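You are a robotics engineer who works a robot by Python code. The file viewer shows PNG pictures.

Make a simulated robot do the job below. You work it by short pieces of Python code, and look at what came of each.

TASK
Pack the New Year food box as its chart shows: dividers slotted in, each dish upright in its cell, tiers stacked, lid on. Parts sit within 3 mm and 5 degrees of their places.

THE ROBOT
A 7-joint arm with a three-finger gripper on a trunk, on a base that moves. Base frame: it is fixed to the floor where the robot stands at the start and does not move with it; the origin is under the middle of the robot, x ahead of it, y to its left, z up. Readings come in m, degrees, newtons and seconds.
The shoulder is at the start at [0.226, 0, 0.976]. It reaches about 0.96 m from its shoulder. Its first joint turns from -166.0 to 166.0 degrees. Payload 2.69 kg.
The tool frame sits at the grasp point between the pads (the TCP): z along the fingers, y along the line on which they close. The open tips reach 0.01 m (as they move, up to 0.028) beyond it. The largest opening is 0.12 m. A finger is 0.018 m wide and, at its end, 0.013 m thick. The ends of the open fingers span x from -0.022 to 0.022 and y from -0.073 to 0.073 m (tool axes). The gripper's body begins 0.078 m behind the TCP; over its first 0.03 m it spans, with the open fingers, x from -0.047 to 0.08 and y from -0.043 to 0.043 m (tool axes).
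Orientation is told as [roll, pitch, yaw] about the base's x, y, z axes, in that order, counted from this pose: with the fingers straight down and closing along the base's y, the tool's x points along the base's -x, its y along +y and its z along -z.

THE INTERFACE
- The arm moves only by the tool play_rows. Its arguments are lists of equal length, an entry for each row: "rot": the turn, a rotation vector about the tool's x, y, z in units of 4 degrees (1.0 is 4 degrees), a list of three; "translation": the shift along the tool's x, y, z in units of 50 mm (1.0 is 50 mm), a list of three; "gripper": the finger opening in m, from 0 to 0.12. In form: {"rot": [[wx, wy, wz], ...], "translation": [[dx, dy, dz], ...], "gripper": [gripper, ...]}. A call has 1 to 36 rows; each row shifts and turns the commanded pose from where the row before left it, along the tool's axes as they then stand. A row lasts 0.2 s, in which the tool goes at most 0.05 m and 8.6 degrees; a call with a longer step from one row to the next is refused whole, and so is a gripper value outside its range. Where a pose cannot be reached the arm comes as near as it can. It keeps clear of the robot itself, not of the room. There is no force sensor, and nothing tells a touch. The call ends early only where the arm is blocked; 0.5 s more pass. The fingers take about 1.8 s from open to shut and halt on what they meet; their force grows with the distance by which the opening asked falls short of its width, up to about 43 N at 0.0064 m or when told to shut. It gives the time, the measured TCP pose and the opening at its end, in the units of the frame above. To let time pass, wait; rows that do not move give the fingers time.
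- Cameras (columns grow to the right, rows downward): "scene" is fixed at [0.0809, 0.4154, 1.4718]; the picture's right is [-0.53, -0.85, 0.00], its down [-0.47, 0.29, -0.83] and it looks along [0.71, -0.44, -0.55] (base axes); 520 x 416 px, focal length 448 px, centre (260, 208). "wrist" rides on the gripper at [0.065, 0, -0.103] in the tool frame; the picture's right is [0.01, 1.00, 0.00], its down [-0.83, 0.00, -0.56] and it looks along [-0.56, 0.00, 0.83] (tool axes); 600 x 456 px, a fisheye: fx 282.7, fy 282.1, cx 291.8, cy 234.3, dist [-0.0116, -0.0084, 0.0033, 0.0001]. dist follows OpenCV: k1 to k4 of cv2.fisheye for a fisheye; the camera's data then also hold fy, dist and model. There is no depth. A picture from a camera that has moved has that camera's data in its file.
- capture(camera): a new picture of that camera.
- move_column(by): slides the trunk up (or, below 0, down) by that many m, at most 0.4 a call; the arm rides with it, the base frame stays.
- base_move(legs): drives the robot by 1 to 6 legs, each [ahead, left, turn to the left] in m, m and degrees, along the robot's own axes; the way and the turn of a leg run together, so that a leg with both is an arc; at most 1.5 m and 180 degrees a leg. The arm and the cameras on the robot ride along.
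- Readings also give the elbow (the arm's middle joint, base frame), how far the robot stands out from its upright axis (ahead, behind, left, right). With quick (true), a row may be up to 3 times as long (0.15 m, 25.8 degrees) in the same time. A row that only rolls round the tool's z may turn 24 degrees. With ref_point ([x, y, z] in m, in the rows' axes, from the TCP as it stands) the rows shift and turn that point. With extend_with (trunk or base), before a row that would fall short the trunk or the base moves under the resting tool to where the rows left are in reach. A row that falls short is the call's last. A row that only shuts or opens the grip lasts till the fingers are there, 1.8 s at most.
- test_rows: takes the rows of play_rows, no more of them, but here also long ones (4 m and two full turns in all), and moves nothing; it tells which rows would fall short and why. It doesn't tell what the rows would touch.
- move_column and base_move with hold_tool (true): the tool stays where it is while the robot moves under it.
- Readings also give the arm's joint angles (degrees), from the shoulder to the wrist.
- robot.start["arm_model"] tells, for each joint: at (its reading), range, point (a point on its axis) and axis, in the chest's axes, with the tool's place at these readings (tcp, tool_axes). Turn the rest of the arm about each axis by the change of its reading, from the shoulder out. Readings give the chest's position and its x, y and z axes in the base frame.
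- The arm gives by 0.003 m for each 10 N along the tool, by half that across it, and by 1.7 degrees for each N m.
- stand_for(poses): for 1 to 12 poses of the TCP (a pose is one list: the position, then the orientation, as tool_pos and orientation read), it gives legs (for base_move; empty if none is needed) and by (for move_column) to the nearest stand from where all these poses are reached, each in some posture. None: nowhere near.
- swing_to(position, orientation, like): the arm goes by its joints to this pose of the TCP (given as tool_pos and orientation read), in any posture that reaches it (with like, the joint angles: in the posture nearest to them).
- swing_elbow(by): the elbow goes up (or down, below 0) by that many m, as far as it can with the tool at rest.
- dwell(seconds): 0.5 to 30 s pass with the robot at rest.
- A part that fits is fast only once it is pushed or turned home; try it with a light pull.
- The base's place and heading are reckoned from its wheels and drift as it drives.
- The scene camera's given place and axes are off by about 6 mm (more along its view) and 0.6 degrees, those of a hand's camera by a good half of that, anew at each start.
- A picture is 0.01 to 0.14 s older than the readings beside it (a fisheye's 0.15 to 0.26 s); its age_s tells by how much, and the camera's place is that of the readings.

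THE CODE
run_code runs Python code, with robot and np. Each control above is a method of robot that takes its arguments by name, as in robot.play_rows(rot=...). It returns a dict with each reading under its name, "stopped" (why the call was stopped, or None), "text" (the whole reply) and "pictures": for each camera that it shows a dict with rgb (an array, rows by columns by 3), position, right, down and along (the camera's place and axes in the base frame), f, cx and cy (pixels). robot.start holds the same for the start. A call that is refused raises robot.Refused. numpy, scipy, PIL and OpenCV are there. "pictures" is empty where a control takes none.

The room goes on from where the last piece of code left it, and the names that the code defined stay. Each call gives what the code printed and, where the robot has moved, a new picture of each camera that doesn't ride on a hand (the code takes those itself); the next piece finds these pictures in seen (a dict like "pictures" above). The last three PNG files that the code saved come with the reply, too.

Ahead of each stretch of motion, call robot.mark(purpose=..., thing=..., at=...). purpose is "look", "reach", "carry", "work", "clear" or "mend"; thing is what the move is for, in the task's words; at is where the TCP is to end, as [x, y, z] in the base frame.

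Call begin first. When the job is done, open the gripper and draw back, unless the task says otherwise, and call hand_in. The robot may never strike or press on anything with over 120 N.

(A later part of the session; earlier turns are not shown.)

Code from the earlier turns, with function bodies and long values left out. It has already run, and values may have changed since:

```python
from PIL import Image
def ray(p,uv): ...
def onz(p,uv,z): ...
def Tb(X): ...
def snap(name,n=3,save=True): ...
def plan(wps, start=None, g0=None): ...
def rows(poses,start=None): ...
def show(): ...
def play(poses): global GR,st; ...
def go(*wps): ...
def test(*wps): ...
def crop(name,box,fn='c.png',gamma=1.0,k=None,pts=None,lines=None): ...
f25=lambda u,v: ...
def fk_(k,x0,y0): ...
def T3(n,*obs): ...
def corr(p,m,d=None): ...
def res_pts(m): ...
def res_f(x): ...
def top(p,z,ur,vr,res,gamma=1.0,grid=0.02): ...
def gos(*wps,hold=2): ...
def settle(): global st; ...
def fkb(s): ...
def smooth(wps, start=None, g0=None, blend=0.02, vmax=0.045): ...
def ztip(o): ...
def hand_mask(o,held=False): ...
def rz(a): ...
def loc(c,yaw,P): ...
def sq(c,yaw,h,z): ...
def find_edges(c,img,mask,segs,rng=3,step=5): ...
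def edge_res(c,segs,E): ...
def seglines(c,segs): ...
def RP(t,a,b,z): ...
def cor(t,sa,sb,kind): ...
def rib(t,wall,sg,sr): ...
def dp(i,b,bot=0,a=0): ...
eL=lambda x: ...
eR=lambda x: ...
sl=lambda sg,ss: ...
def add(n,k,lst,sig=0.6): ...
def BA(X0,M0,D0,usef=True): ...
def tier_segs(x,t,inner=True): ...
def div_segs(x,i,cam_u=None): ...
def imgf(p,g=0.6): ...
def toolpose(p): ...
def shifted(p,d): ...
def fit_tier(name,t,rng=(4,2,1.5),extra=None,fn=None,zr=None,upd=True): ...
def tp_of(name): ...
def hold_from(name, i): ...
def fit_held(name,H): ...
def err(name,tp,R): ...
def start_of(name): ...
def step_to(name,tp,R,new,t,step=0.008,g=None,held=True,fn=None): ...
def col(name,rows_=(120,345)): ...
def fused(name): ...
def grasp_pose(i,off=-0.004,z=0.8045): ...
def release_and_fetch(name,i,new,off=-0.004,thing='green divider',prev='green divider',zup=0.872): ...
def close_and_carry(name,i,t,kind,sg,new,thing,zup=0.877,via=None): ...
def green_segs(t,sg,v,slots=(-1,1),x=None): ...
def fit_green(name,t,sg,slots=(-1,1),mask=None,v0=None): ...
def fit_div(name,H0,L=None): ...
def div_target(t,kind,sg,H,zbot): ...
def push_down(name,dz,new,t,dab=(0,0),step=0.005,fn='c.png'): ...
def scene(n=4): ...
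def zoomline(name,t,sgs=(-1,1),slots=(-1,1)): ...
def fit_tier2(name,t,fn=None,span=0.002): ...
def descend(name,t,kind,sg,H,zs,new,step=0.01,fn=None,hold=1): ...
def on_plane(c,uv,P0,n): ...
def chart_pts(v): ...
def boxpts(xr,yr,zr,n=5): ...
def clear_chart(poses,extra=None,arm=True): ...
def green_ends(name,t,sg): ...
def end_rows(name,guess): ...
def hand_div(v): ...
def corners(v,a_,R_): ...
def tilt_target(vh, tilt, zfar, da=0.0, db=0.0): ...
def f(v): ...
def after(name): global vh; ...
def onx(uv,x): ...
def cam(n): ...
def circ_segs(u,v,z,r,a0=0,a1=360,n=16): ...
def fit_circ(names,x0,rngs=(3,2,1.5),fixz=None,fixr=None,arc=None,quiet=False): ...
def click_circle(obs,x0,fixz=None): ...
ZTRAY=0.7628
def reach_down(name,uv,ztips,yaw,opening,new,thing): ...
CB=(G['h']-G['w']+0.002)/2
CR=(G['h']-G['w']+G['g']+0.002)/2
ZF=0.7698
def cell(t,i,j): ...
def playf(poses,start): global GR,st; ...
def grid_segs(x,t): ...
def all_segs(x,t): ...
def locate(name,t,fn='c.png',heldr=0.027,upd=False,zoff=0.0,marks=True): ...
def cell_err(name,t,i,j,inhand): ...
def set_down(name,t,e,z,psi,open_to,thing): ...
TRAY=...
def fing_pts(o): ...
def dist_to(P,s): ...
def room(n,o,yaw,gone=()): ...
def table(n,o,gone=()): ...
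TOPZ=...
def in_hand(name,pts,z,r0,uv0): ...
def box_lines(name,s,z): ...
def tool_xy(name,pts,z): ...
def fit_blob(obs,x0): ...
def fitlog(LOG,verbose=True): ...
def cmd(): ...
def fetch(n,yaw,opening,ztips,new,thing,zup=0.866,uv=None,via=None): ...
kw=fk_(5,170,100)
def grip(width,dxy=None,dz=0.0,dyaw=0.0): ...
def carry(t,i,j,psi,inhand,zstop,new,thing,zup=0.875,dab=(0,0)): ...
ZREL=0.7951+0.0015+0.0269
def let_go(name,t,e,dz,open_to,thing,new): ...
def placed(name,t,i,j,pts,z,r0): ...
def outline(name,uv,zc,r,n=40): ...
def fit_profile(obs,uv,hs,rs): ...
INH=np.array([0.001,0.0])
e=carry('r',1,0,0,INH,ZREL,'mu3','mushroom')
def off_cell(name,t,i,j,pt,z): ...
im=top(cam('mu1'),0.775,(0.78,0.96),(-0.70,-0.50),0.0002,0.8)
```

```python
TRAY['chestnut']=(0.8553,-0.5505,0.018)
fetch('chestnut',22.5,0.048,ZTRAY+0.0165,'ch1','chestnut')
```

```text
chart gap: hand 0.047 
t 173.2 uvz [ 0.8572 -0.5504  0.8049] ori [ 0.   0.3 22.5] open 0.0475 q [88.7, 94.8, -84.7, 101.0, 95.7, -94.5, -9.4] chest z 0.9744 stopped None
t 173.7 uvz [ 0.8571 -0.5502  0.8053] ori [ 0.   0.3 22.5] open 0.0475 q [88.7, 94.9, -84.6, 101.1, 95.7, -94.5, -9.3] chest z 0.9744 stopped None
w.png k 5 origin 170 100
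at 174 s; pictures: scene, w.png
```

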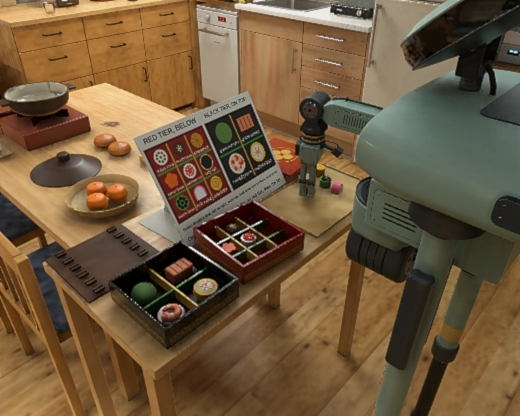

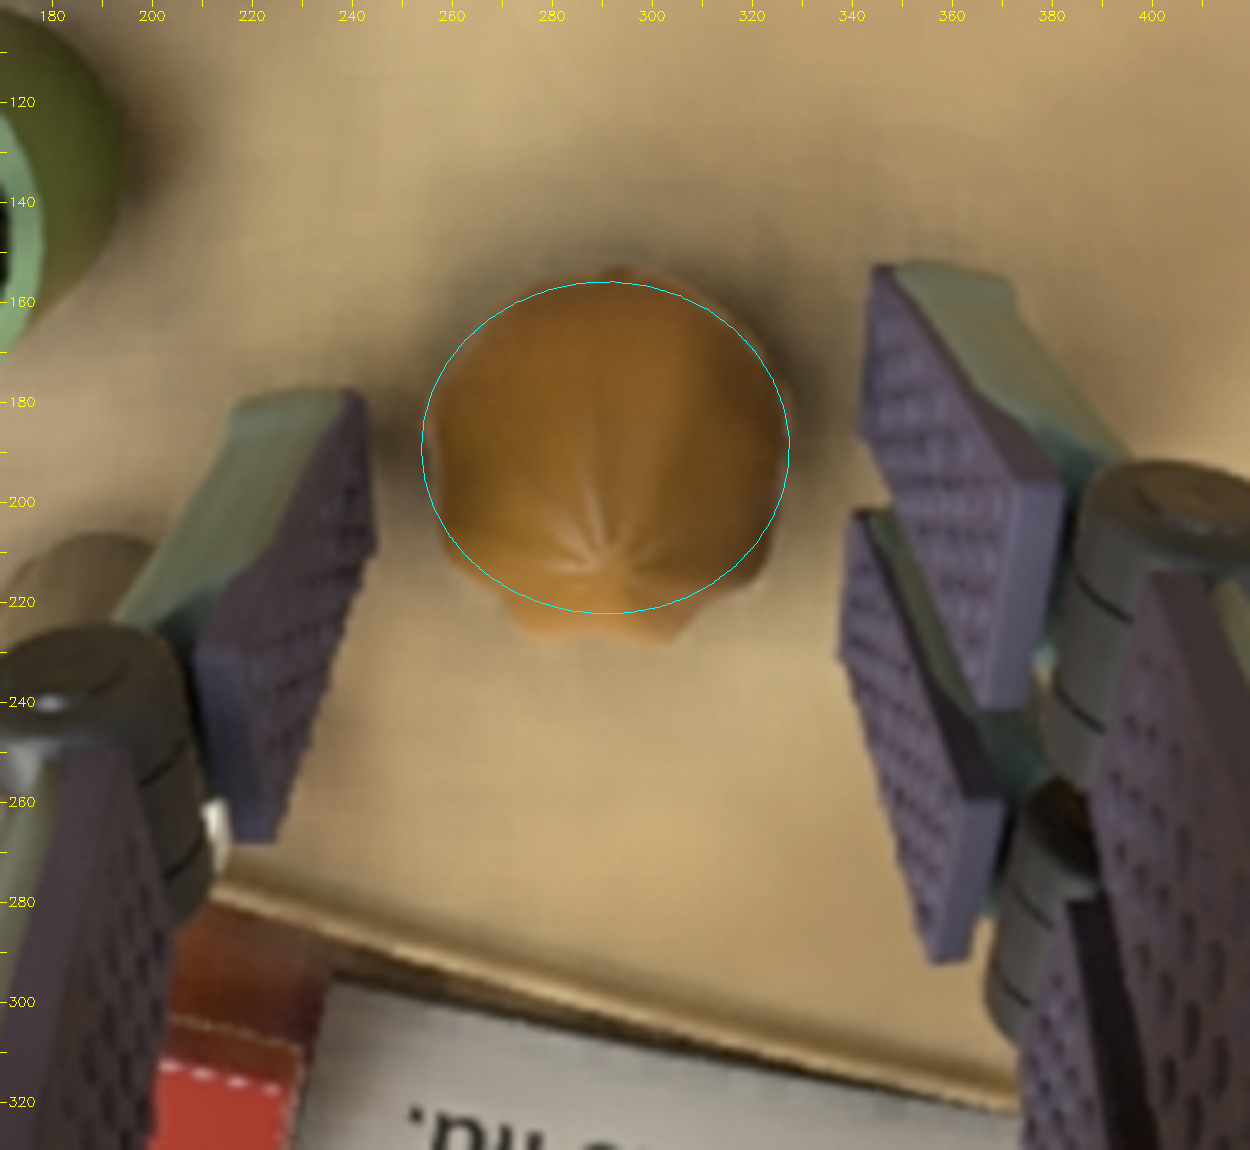

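```python
def tri2(obs):
    A=np.zeros((3,3)); b=np.zeros(3)
    for n,uv in obs:
        c=cam(n); d=ray(c,[uv])[0]; d/=np.linalg.norm(d); Pm=np.eye(3)-np.outer(d,d); A+=Pm; b+=Pm@c['position']
    return Tb(np.linalg.solve(A,b))
X=tri2([('mu1',(150+898/5-0.4,420/5-0.4)),('ch1',kw(614,570))]); print(X)
for z in (X[2],0.7968,0.7948): print(z,(tool_xy('ch1',[(614,570)],z)*1e3).round(1))
print((tool_xy('ch1',[(428,430),(792,410),(443,545),(768,555)],0.778)*1e3).round(1))
grip(0.0305); snap('ch2',n=2,save=False); crop('ch2',(170,100,420,330),'w.png',0.8,k=5)
```

```text
[ 0.8551 -0.5503  0.8007]
0.8006731349836155 [[ 1.8 -0.1  4.9]]
0.7968 [[-0.4 -0.1  8.7]]
0.7948 [[-1.5 -0.  10.7]]
[[  4.7 -18.1  27.6]
 [  6.8  17.2  27.5]
 [ -8.2 -17.4  27.5]
 [ -9.3  15.7  27.5]]
t 174.9 uvz [ 0.8578 -0.5503  0.8054] ori [ 0.   0.3 22.5] open 0.0304 q [88.7, 94.9, -84.6, 101.0, 95.8, -94.5, -9.3] chest z 0.9744 stopped None
w.png k 5 origin 170 100
at 175 s; pictures: scene, w.png
```

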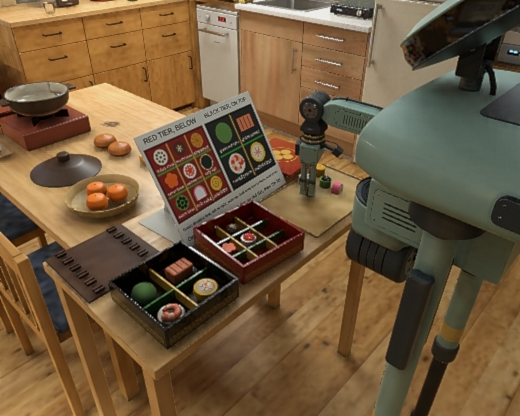

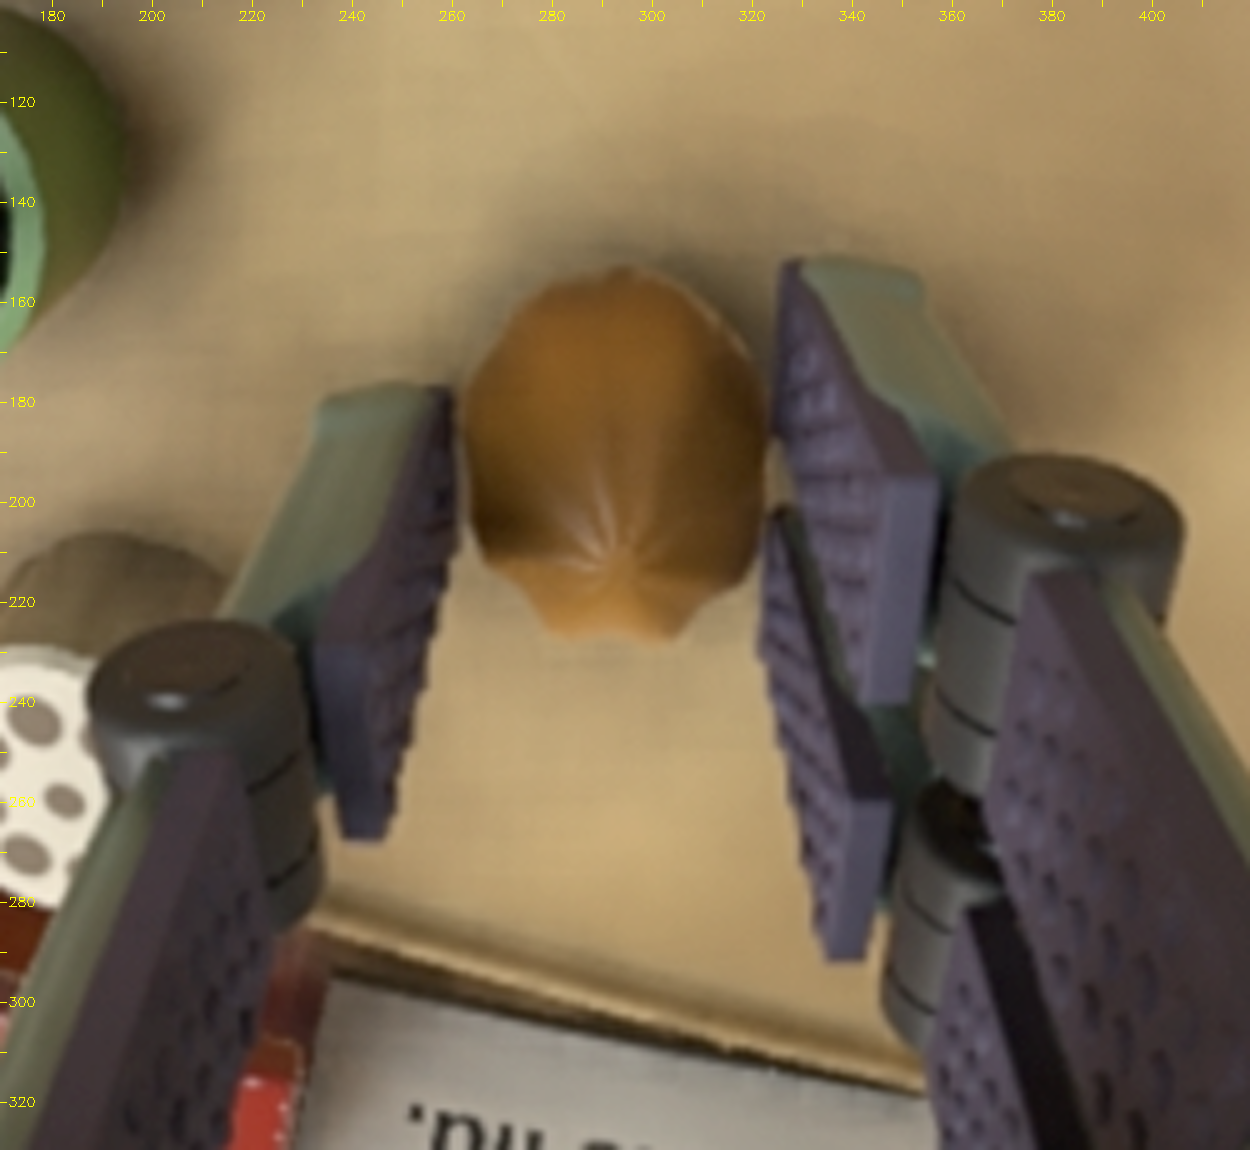

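```python
INH=np.array([0.0005,0.0]); DAB=np.array([-0.001,0.001])
e=carry('r',1,-1,45,INH,ZREL,'ch3','chestnut',dab=DAB)
```

```text
chart gap: hand 0.036 
t 177.7 uvz [ 0.866  -0.3127  0.8249] ori [ 0.2 -0.2 39.9] open 0.0304 q [71.0, 99.1, -82.3, 119.1, 101.7, -92.2, 9.3] chest z 0.9792 stopped None
t 178.2 uvz [ 0.866  -0.3128  0.8253] ori [ 0.2 -0.2 39.9] open 0.0304 q [71.1, 99.1, -82.3, 119.1, 101.7, -92.2, 9.3] chest z 0.9792 stopped None
tier r [ 0.8118 -0.2484 -5.1671] dz -0.0013 score 247/316 vs kept [ 0.0004 -0.0015  0.0467]
c.png k 3 origin 50 0
dish off the cell centre (a,b) mm [-2.4  2.7] tcp z 0.8256 ori [ 0.05 -0.11 45.15]
at 178 s; pictures: scene, c.png
```

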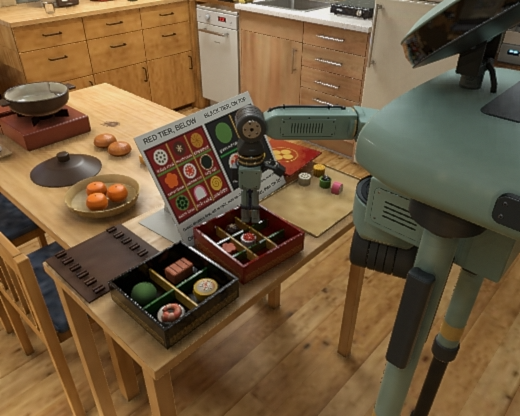

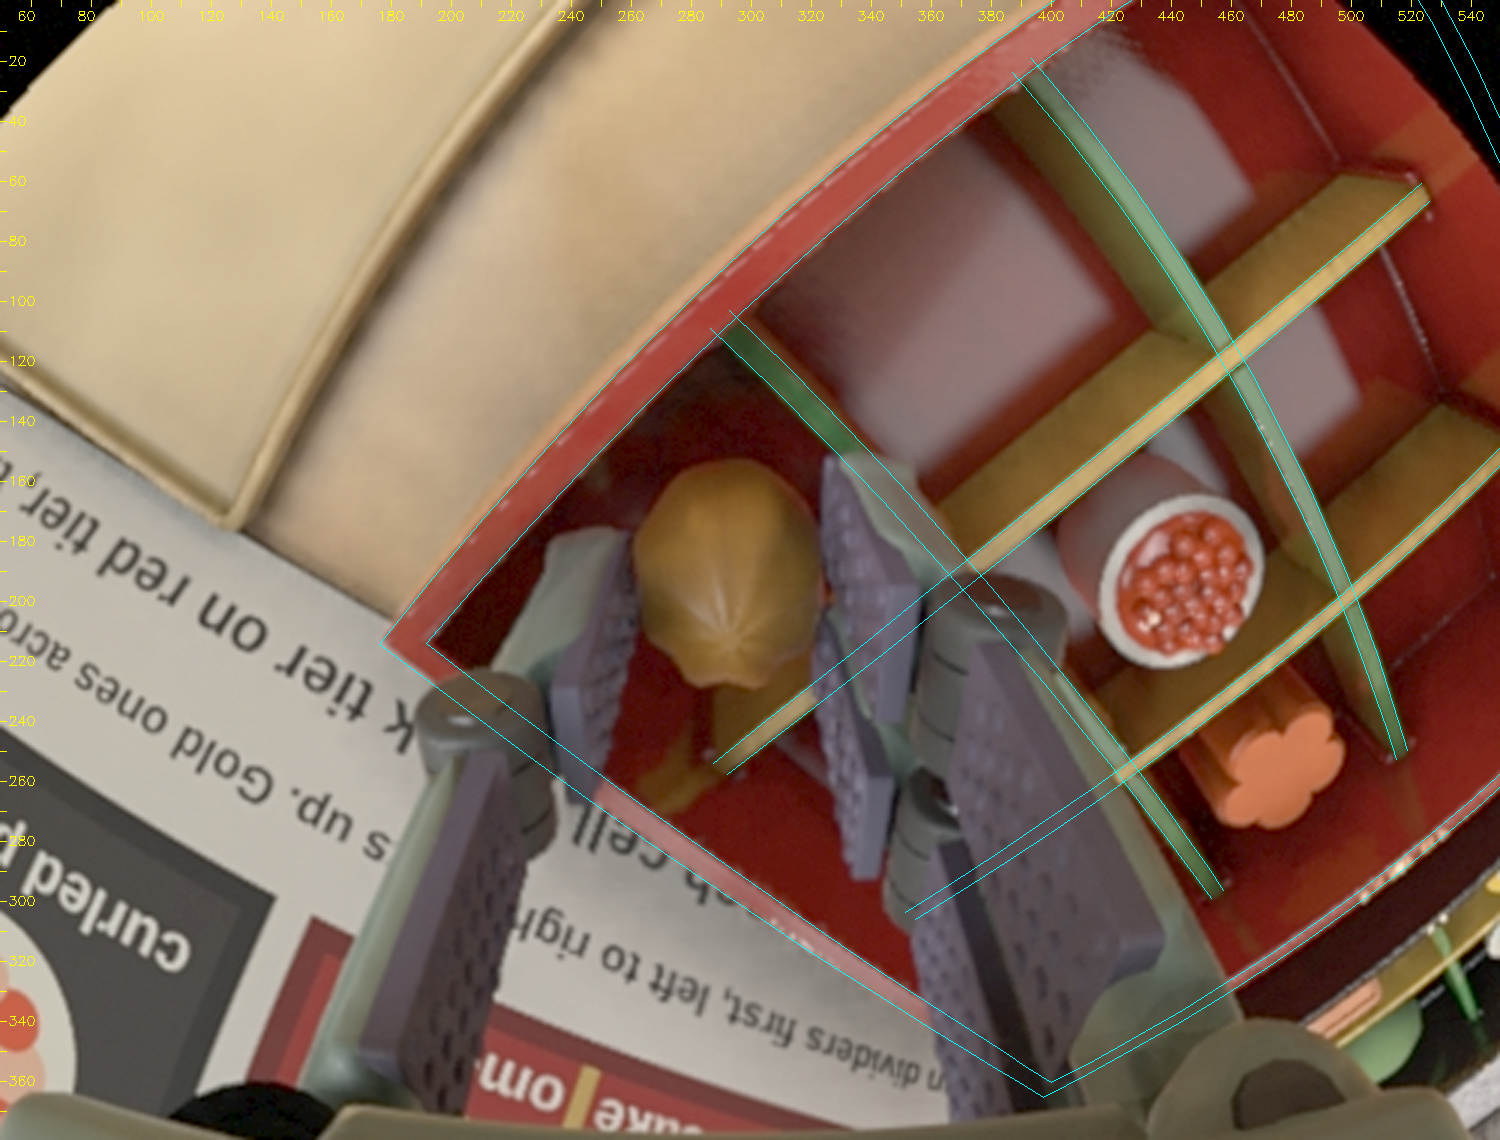

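```python
let_go('ch3','r',e-0.8*DAB,-0.0015,0.038,'chestnut','ch4'); del TRAY['chestnut']
for n,o in (('lotus',0.048),('omelette',0.048),('bean',0.048),('kelp',0.044)): table(n,o)
```

```text
t 178.6 uvz [ 0.8688 -0.3161  0.8236] ori [ 0.1  0.  40.1] open 0.0304 q [71.0, 98.9, -82.5, 118.7, 101.5, -92.1, 8.8] chest z 0.9792 stopped None
t 179.4 uvz [ 0.8688 -0.3161  0.8236] ori [ 0.1 -0.1 40. ] open 0.0379 q [71.0, 98.9, -82.5, 118.7, 101.5, -92.1, 8.8] chest z 0.9792 stopped None
w.png k 5 origin 170 100
lotus -90:-6 -75:-7 -60:-9 -45:-9 -30:-6 -15:-1 0:8 15:15 30:10 45:3 60:-2 75:-4 90:-4 105:-5 120:-4 135:-1 150:2 165:7 180:14 195:6 210:-2 225:-7
omelette -90:2 -75:1 -60:-1 -45:-1 -30:2 -15:7 0:16 15:10 30:10 45:11 60:6 75:4 90:4 105:3 120:4 135:7 150:12 165:16 180:17 195:14 210:6 225:1
bean -90:-6 -75:-5 -60:-6 -45:0 -30:2 -15:6 0:15 15:9 30:1 45:-6 60:-10 75:-8 90:-6 105:-6 120:-10 135:-9 150:-3 165:2 180:10 195:10 210:10 225:5
kelp -90:41 -75:40 -60:44 -45:46 -30:42 -15:39 0:42 15:50 30:57 45:64 60:68 75:60 90:52 105:46 120:45 135:46 150:45 165:48 180:54 195:63 210:69 225:62
at 179 s; pictures: scene, w.png
```

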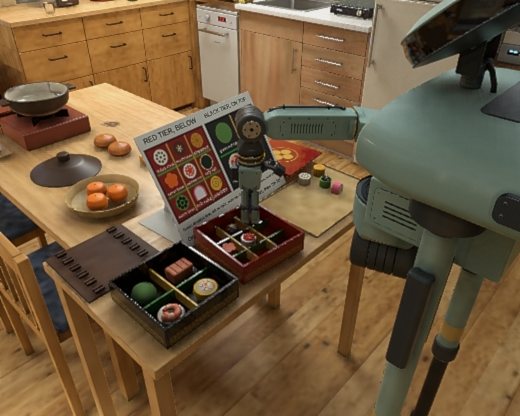

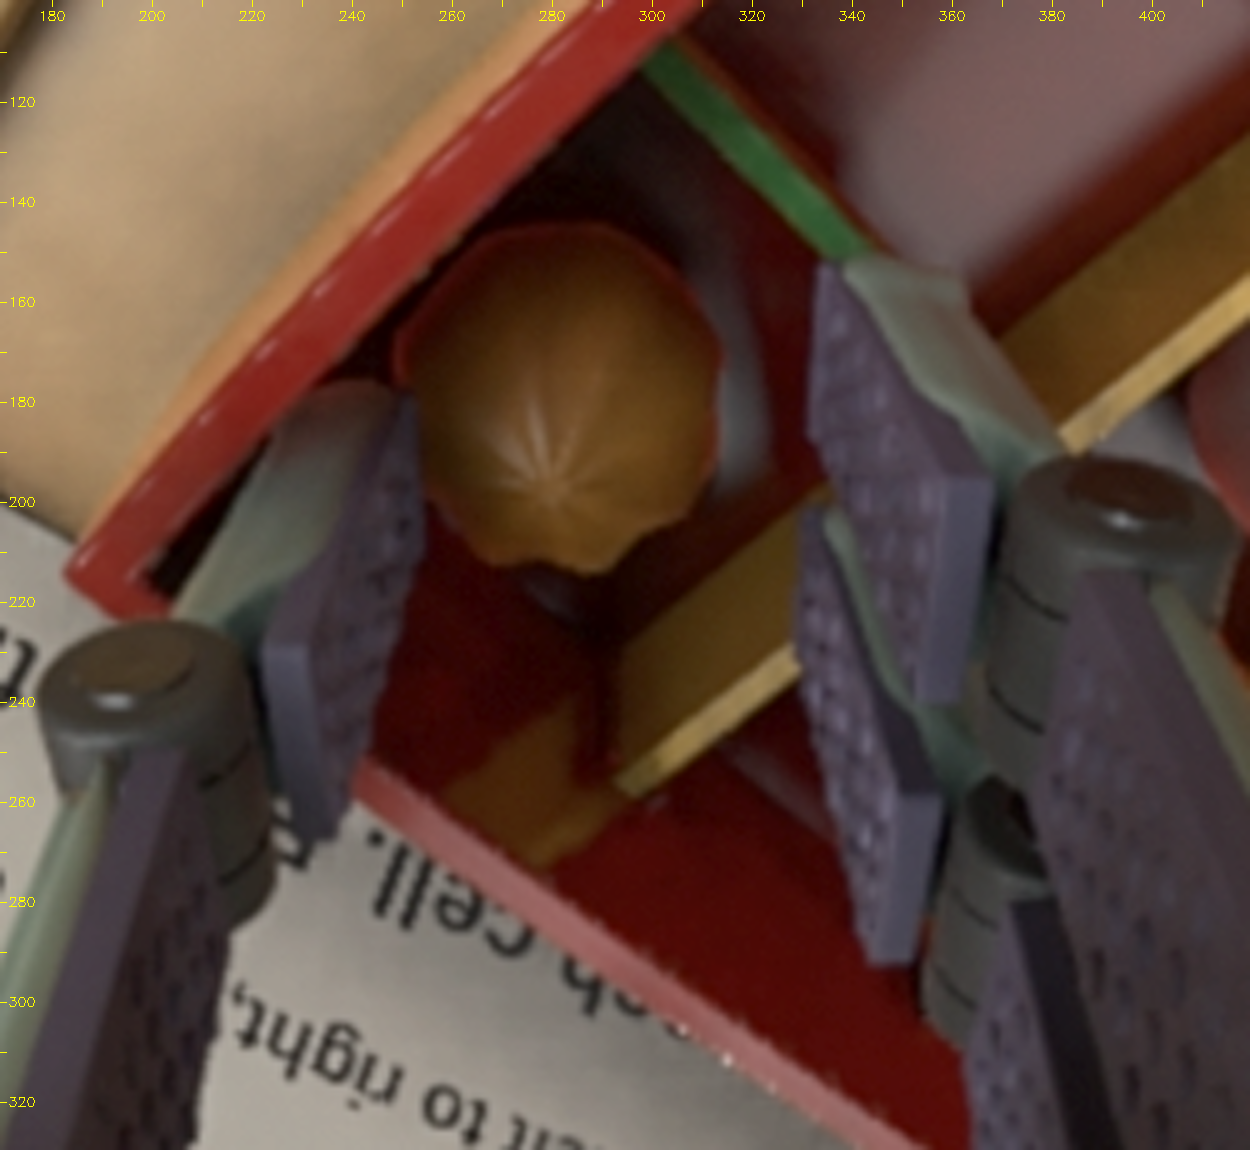

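```python
settle(); snap('ch5',n=3,save=False); crop('ch5',(170,100,420,330),'w.png',0.6,k=5)
for z in (0.034,0.036,0.038): off_cell('ch5','r',1,-1,(548,487),ZF+z)
print((tool_xy('ch5',[(548,487)],ZF+0.036)*1e3).round(1))
print((tool_xy('ch5',[(392,355),(722,355),(560,222)],ZF+0.012)*1e3).round(1))
print((tool_xy('ch1',[(428,400),(792,400),(610,268)],ZTRAY+0.012)*1e3).round(1))
```

```text
t 179.9 uvz [ 0.8688 -0.3161  0.8236] ori [ 0.2 -0.1 40. ] open 0.0379 q [71.0, 98.9, -82.5, 118.7, 101.4, -92.1, 8.8] chest z 0.9792 stopped None
w.png k 5 origin 170 100
tier r [ 0.8118 -0.2484 -5.1029] dz 0.0000 score 249/307 vs kept [ 0.0003 -0.0009  0.0946]
stands off centre mm [ 3.  -4.7]
tier r [ 0.8118 -0.2484 -5.1029] dz 0.0000 score 249/307 vs kept [ 0.0003 -0.0009  0.0946]
stands off centre mm [ 2.2 -5.4]
tier r [ 0.8118 -0.2484 -5.1029] dz 0.0000 score 249/307 vs kept [ 0.0003 -0.0009  0.0946]
stands off centre mm [ 1.4 -6. ]
[[ 3.2 -6.1 17.8]]
[[  7.2 -23.5  41.8]
 [  7.   11.4  41.8]
 [ 21.6  -5.5  41.8]]
[[  6.5 -18.4  30.8]
 [  6.5  17.5  30.7]
 [ 20.   -0.4  30.8]]
at 180 s; pictures: scene, w.png
```

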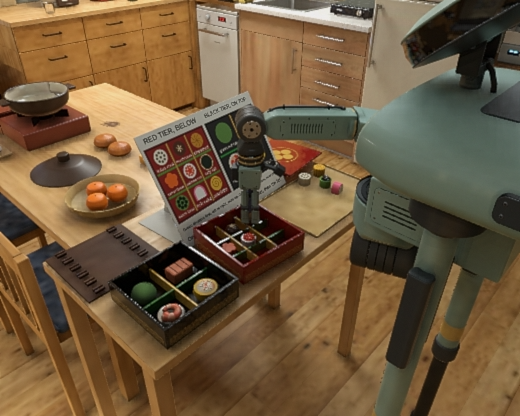

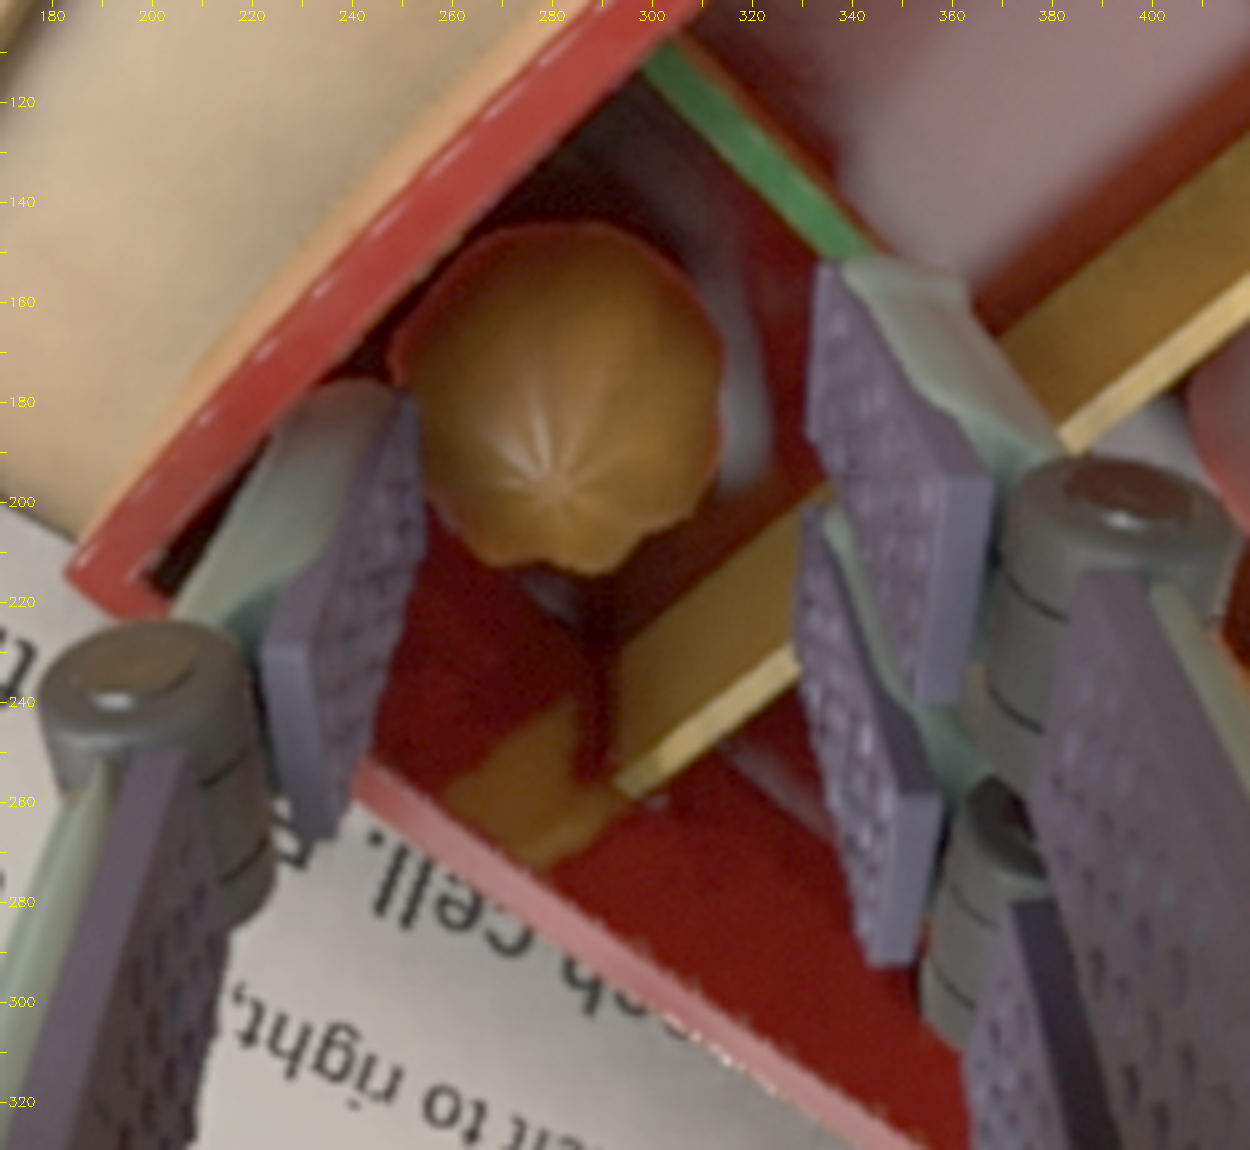

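```python
s0=cmd(); p,R=s0
robot.mark(purpose='mend',thing='chestnut',at=p.tolist())
playf([(p,R,0.033),(p,R,0.029),(p,R,0.025),(p,R,0.025)],s0); snap('ch6',n=3,save=False); crop('ch6',(170,100,420,330),'w.png',0.6,k=5)
```

```text
t 181.2 uvz [ 0.8687 -0.3161  0.8238] ori [ 0.1 -0.2 39.9] open 0.0253 q [71.0, 98.9, -82.5, 118.7, 101.5, -92.2, 8.8] chest z 0.9792 stopped None
w.png k 5 origin 170 100
at 181 s; pictures: scene, w.png
```

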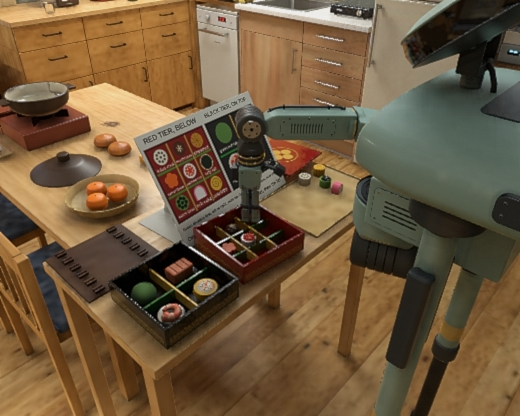

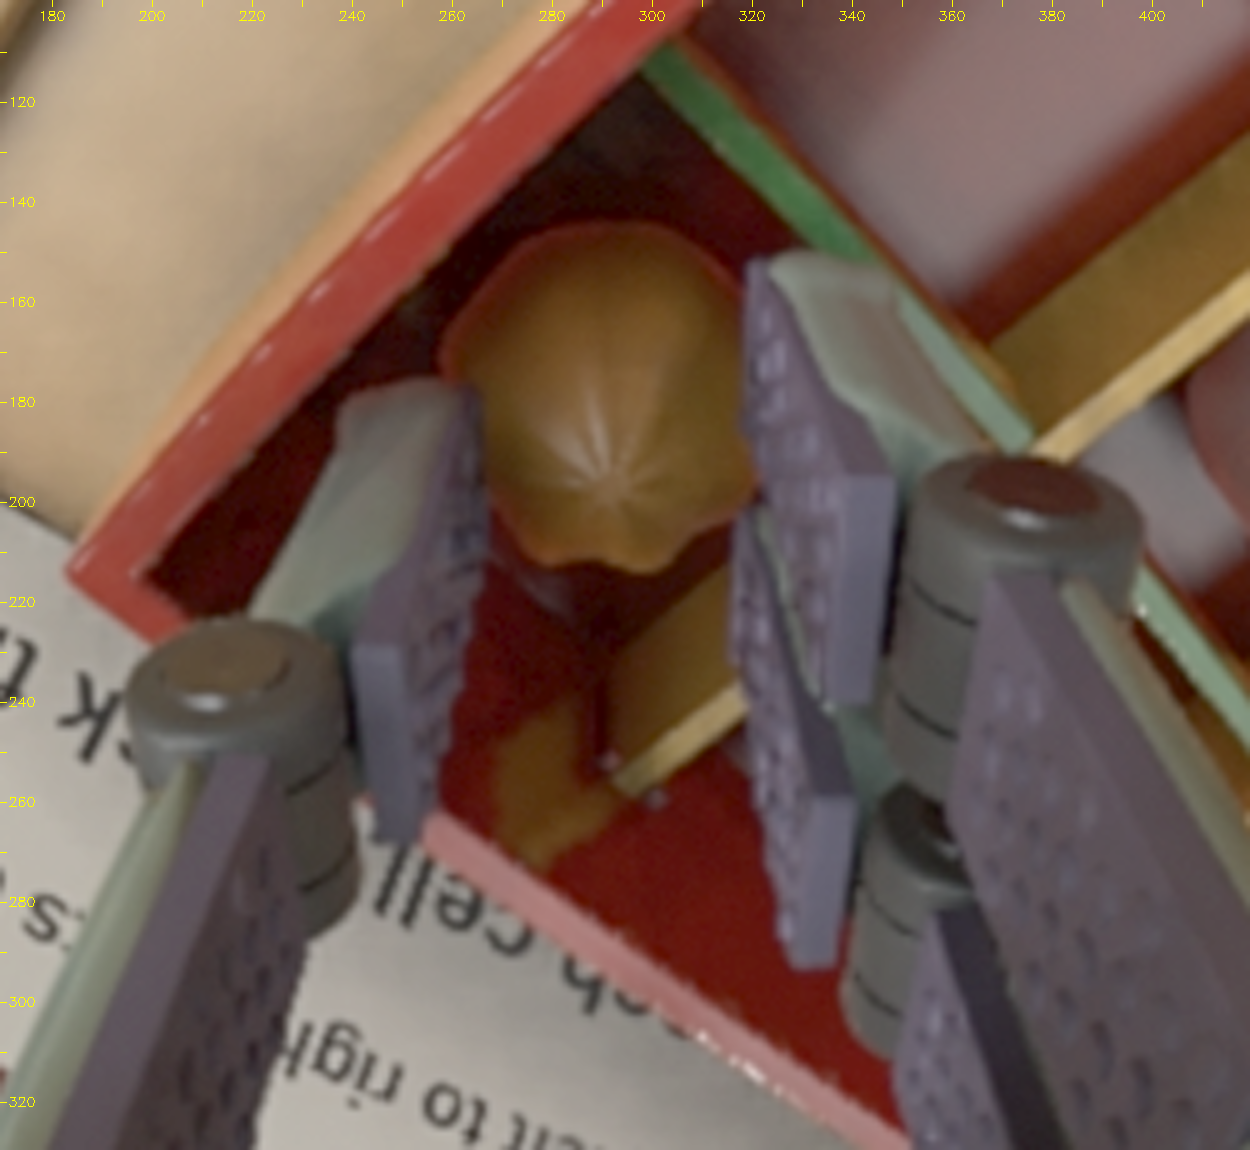

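```python
GR=0.033
fetch('omelette',2,0.048,TOPZ['omelette']-0.007,'om1','omelette')
```

```text
chart gap: hand 0.046 
t 184.6 uvz [ 0.9088 -0.6649  0.8099] ori [ 0.1 -0.2  2.2] open 0.0474 q [79.3, 96.8, -88.0, 71.0, 96.0, -93.9, -9.8] chest z 0.9734 stopped None
t 185.1 uvz [ 0.9089 -0.6649  0.8099] ori [ 0.1 -0.2  2.2] open 0.0474 q [79.3, 96.8, -88.0, 71.0, 96.0, -93.9, -9.8] chest z 0.9734 stopped None
w.png k 5 origin 170 100
at 185 s; pictures: scene, w.png
```

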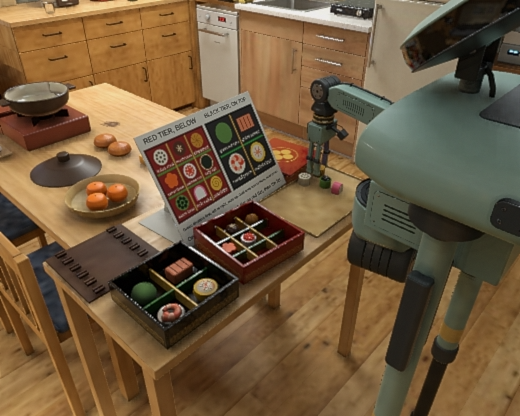

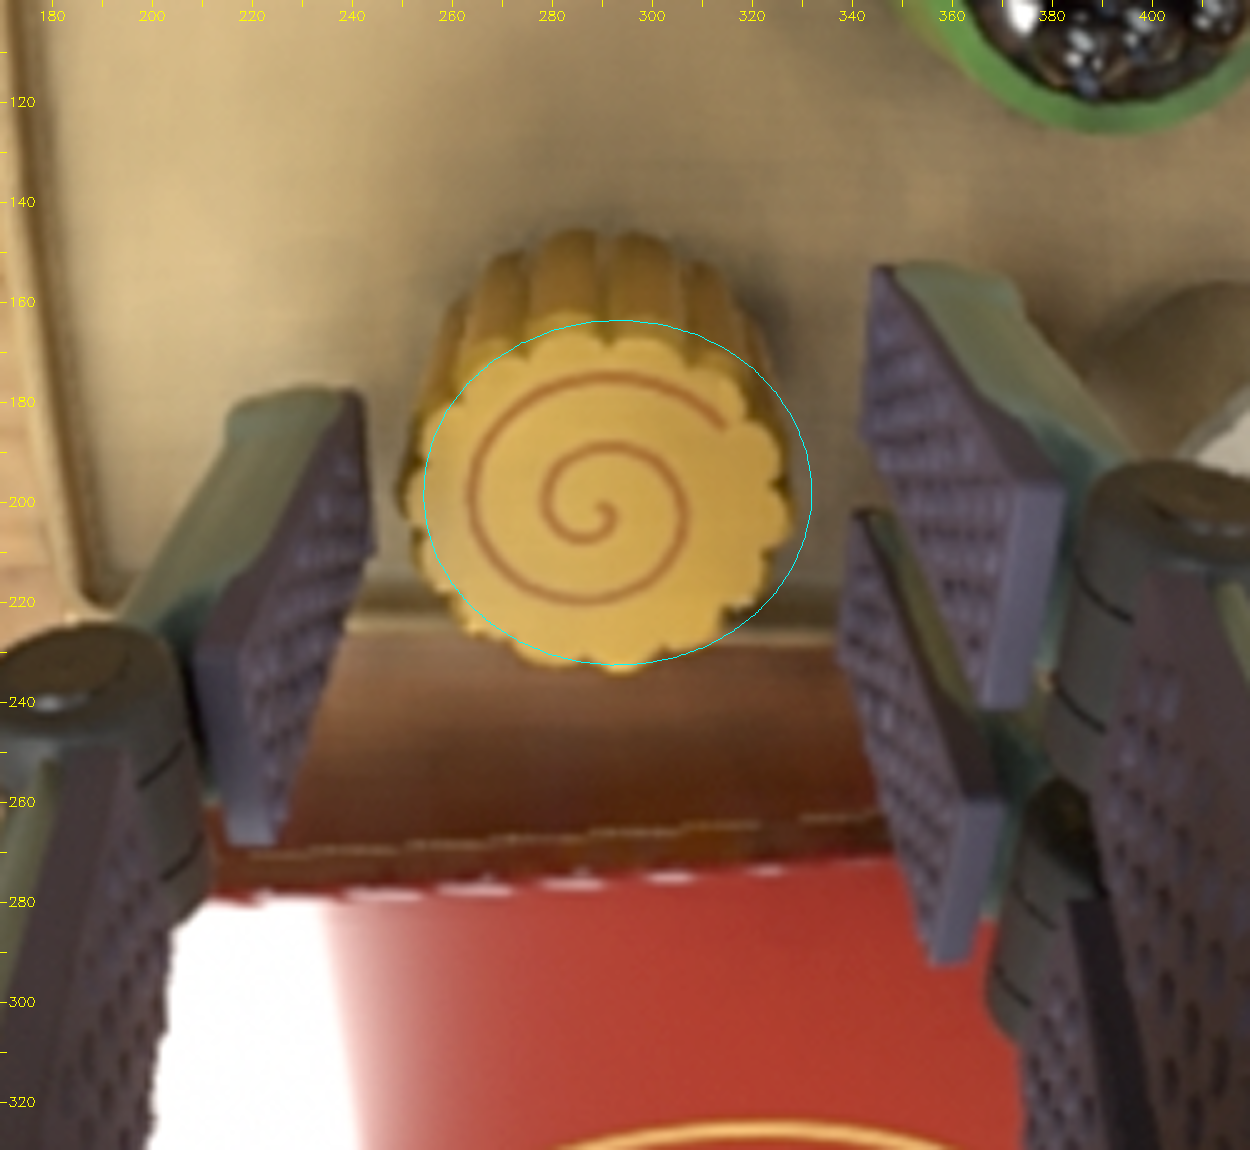

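```python
h,D=in_hand('om1',[(405,500),(423,420),(495,343),(570,328),(650,333),(720,370),(775,435),(793,510),(775,585),(710,645),(620,673),(540,665),(470,630),(420,570)],TOPZ['omelette'],0.018,TRAY['omelette'])
x=click_circle([('om1',[kw(*q) for q in [(450,305),(505,252),(578,229),(645,231),(710,264)]])],[0.91,-0.667,ZTRAY+0.001,0.018],ZTRAY+0.001)
crop('om1',(0,0,600,456),'w.png',0.7,k=2.5 if False else 2)
```

```text
[ 0.9104 -0.6678  0.7925  0.0183] D 36.5 rms 0.3 mm
in hand mm [ 0.2 -1.5 18.8]
[ 0.9104 -0.6678  0.7638  0.0192] D 38.4 rms 0.1 mm
w.png k 2 origin 0 0
at 185 s; pictures: w.png
```

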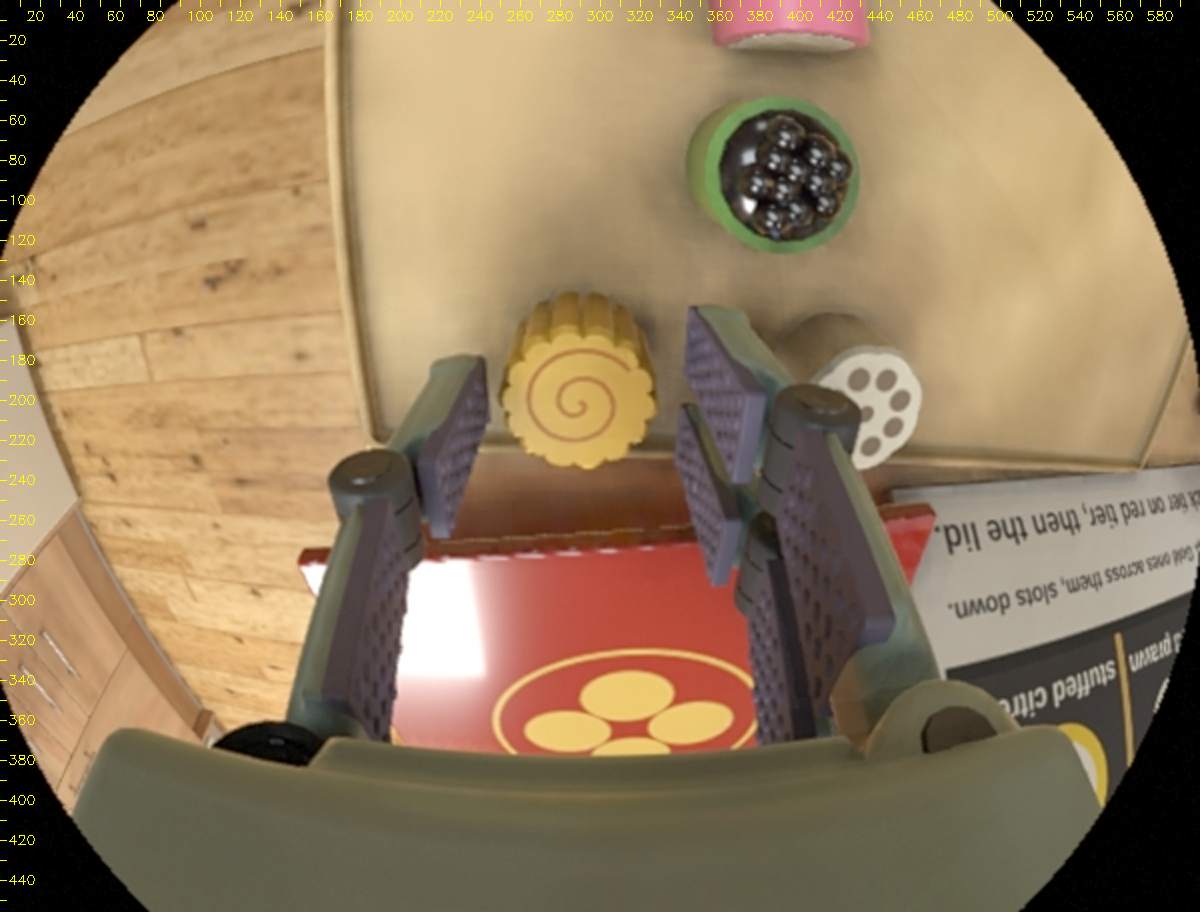

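```python
INH=np.array([0.0002,0.0])
grip(0.034); snap('om2',n=2,save=False); crop('om2',(170,100,420,330),'w.png',0.8,k=5)
```

```text
t 186.1 uvz [ 0.9089 -0.6649  0.8099] ori [ 0.1 -0.2  2.2] open 0.0359 q [79.3, 96.8, -88.0, 71.0, 96.0, -93.9, -9.8] chest z 0.9734 stopped None
w.png k 5 origin 170 100
at 186 s; pictures: scene, w.png
```

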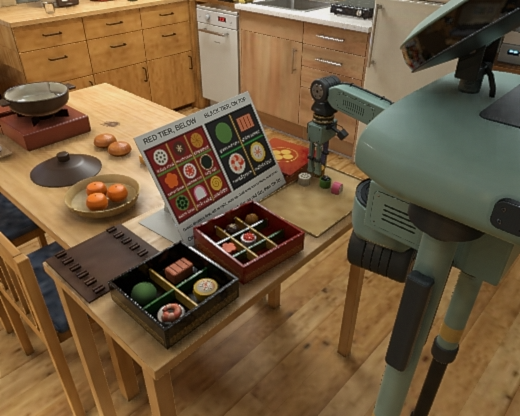

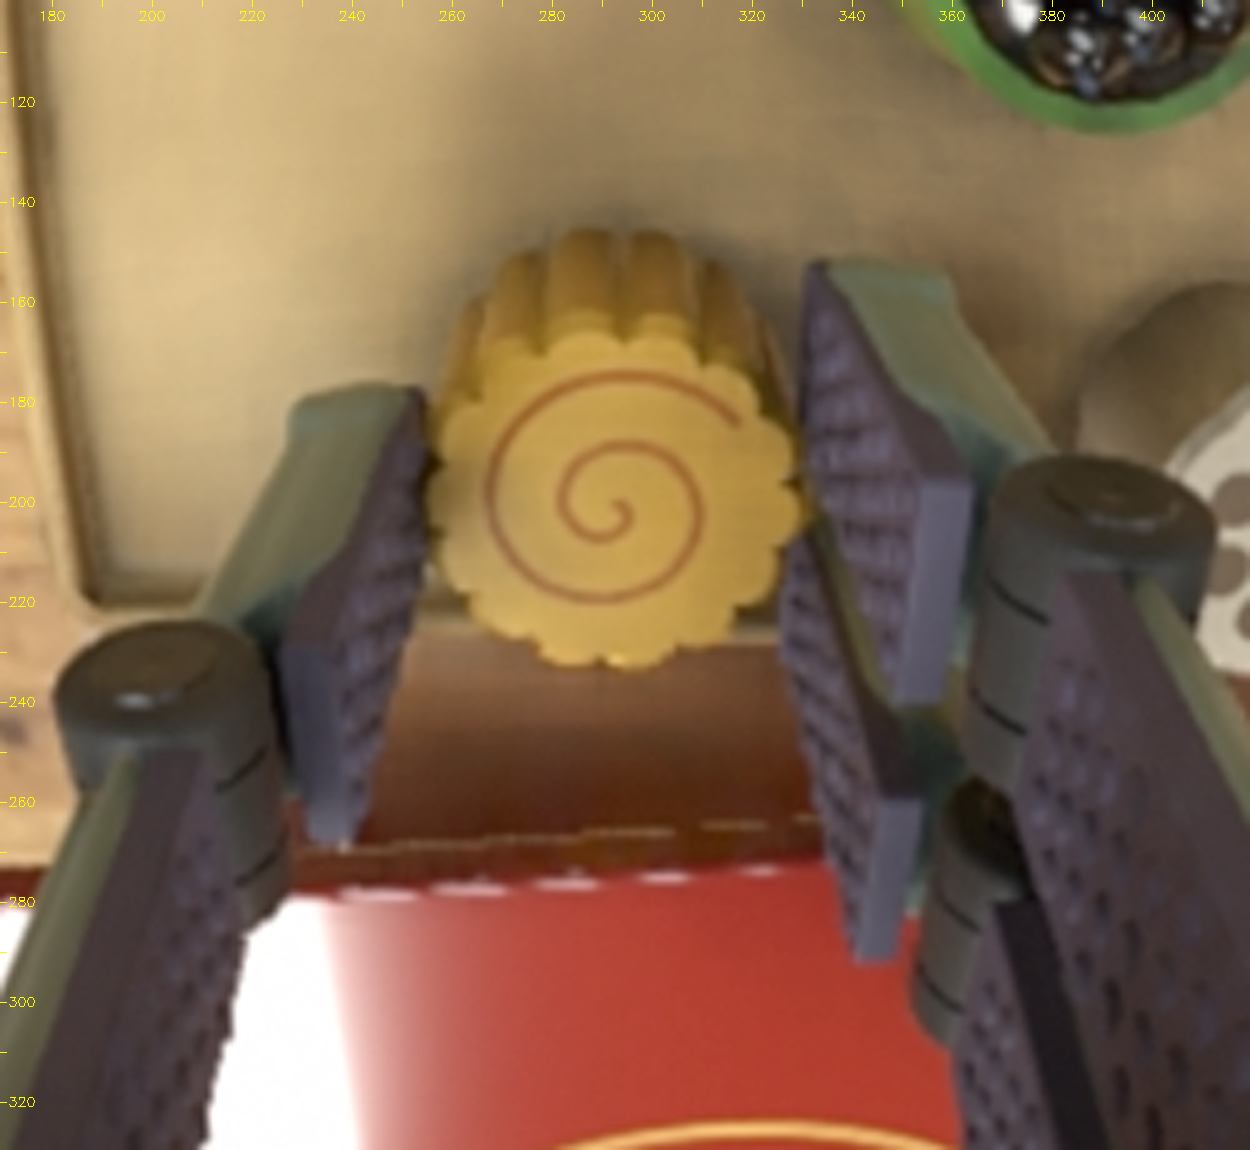

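```python
DAB=np.array([0.001,0.001])
e=carry('r',-1,-1,-45,INH,ZREL,'om3','omelette',dab=2*DAB)
```

```text
chart gap: hand 0.079 
t 189.4 uvz [ 0.7459 -0.3021  0.8241] ori [  0.   -0.1 -50.2] open 0.0359 q [86.4, 107.6, -79.2, 140.6, 109.4, -83.1, 105.3] chest z 0.976 stopped None
t 189.9 uvz [ 0.7459 -0.3022  0.8242] ori [  0.   -0.1 -50.2] open 0.0359 q [86.4, 107.6, -79.2, 140.6, 109.4, -83.1, 105.3] chest z 0.9759 stopped None
tier r [ 0.8107 -0.2488 -5.2371] dz -0.0005 score 248/308 vs kept [-0.0009 -0.0014 -0.0396]
c.png k 3 origin 50 0
dish off the cell centre (a,b) mm [3.  2.4] tcp z 0.8242 ori [  0.01   0.02 -44.95]
at 190 s; pictures: scene, c.png
```

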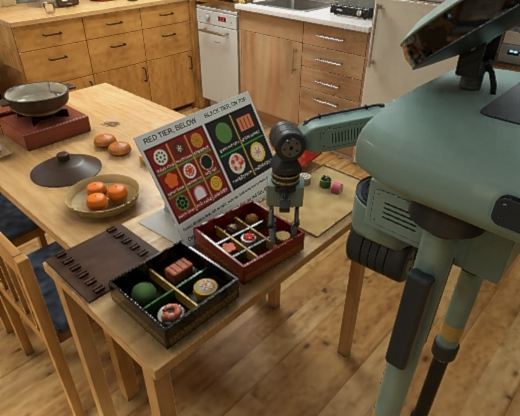

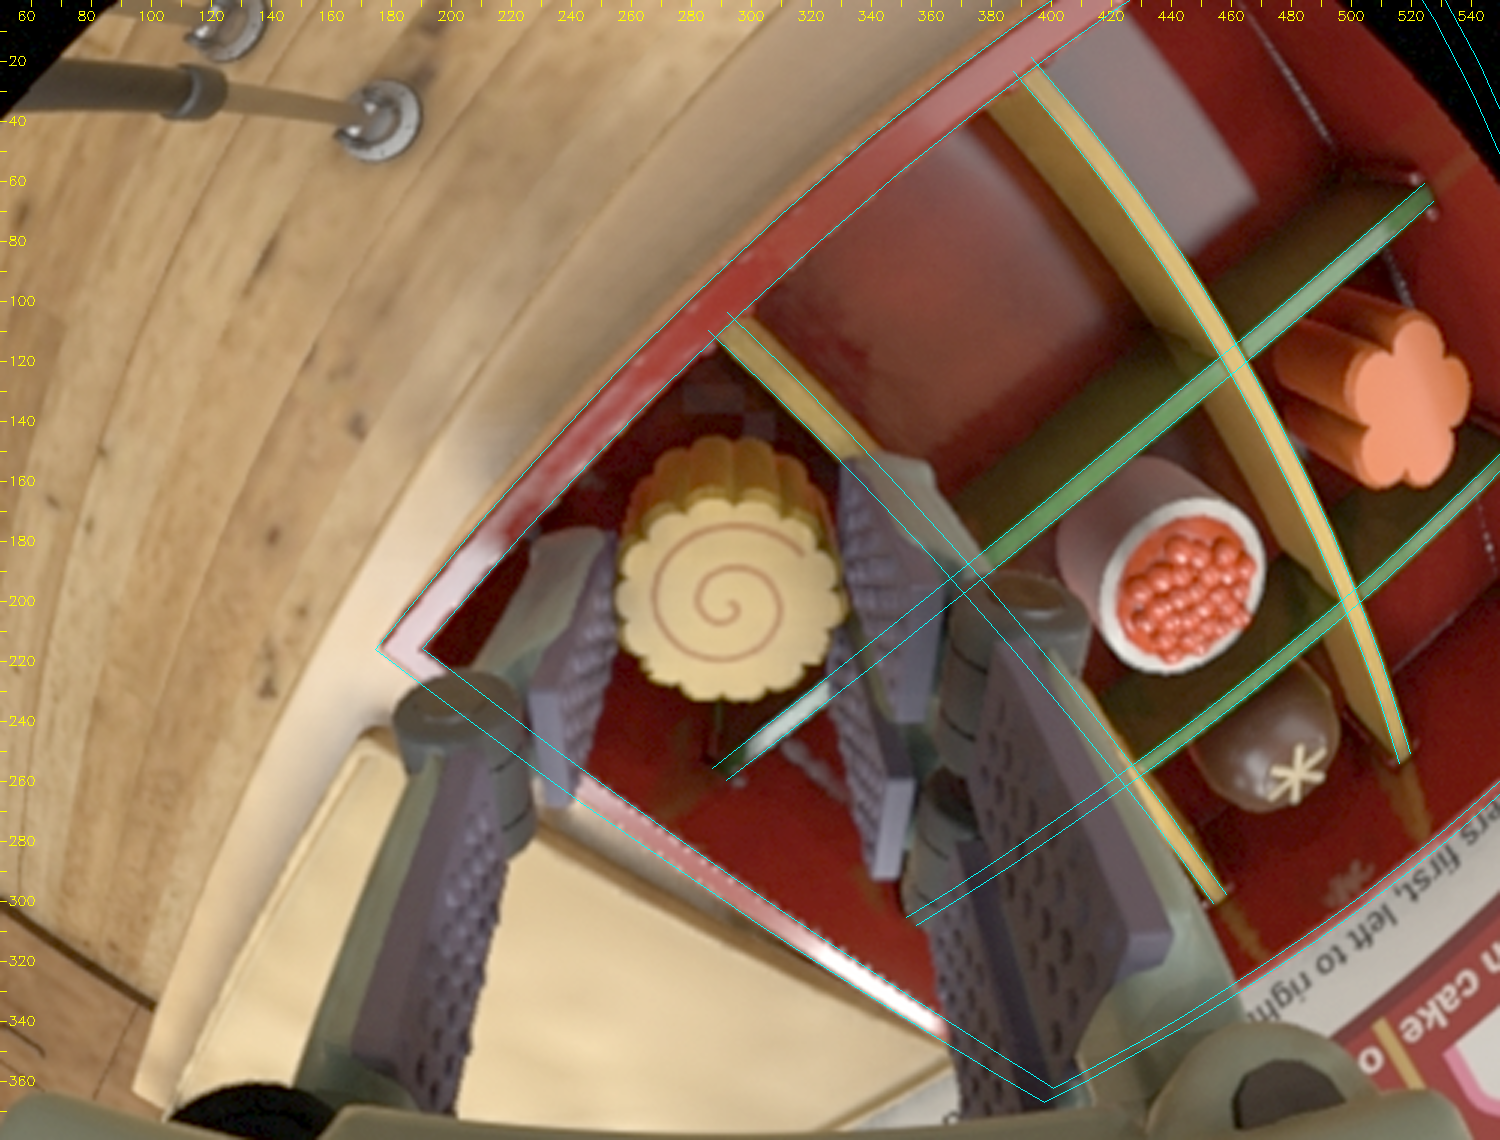

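```python
let_go('om3','r',e-DAB,-0.001,0.040,'omelette','om4'); del TRAY['omelette']
for n,o in (('lotus',0.048),('bean',0.048)): table(n,o)
```

```text
t 190.3 uvz [ 0.7446 -0.3041  0.824 ] ori [  0.1  -0.1 -50.2] open 0.0359 q [86.8, 107.4, -79.2, 140.9, 109.3, -83.0, 105.1] chest z 0.976 stopped None
t 191.2 uvz [ 0.7445 -0.3042  0.824 ] ori [  0.1  -0.1 -50.2] open 0.0402 q [86.9, 107.4, -79.1, 140.9, 109.3, -83.0, 105.1] chest z 0.9759 stopped None
w.png k 5 origin 170 100
lotus -90:-6 -75:-7 -60:-9 -45:-9 -30:-6 -15:-1 0:8 15:15 30:10 45:3 60:-2 75:-4 90:-4 105:-5 120:-4 135:-1 150:2 165:7 180:14 195:6 210:-2 225:-7
bean -90:-6 -75:-5 -60:-6 -45:0 -30:2 -15:6 0:15 15:9 30:1 45:-6 60:-10 75:-8 90:-6 105:-6 120:-10 135:-9 150:-3 165:2 180:10 195:18 210:14 225:5
at 191 s; pictures: scene, w.png
```

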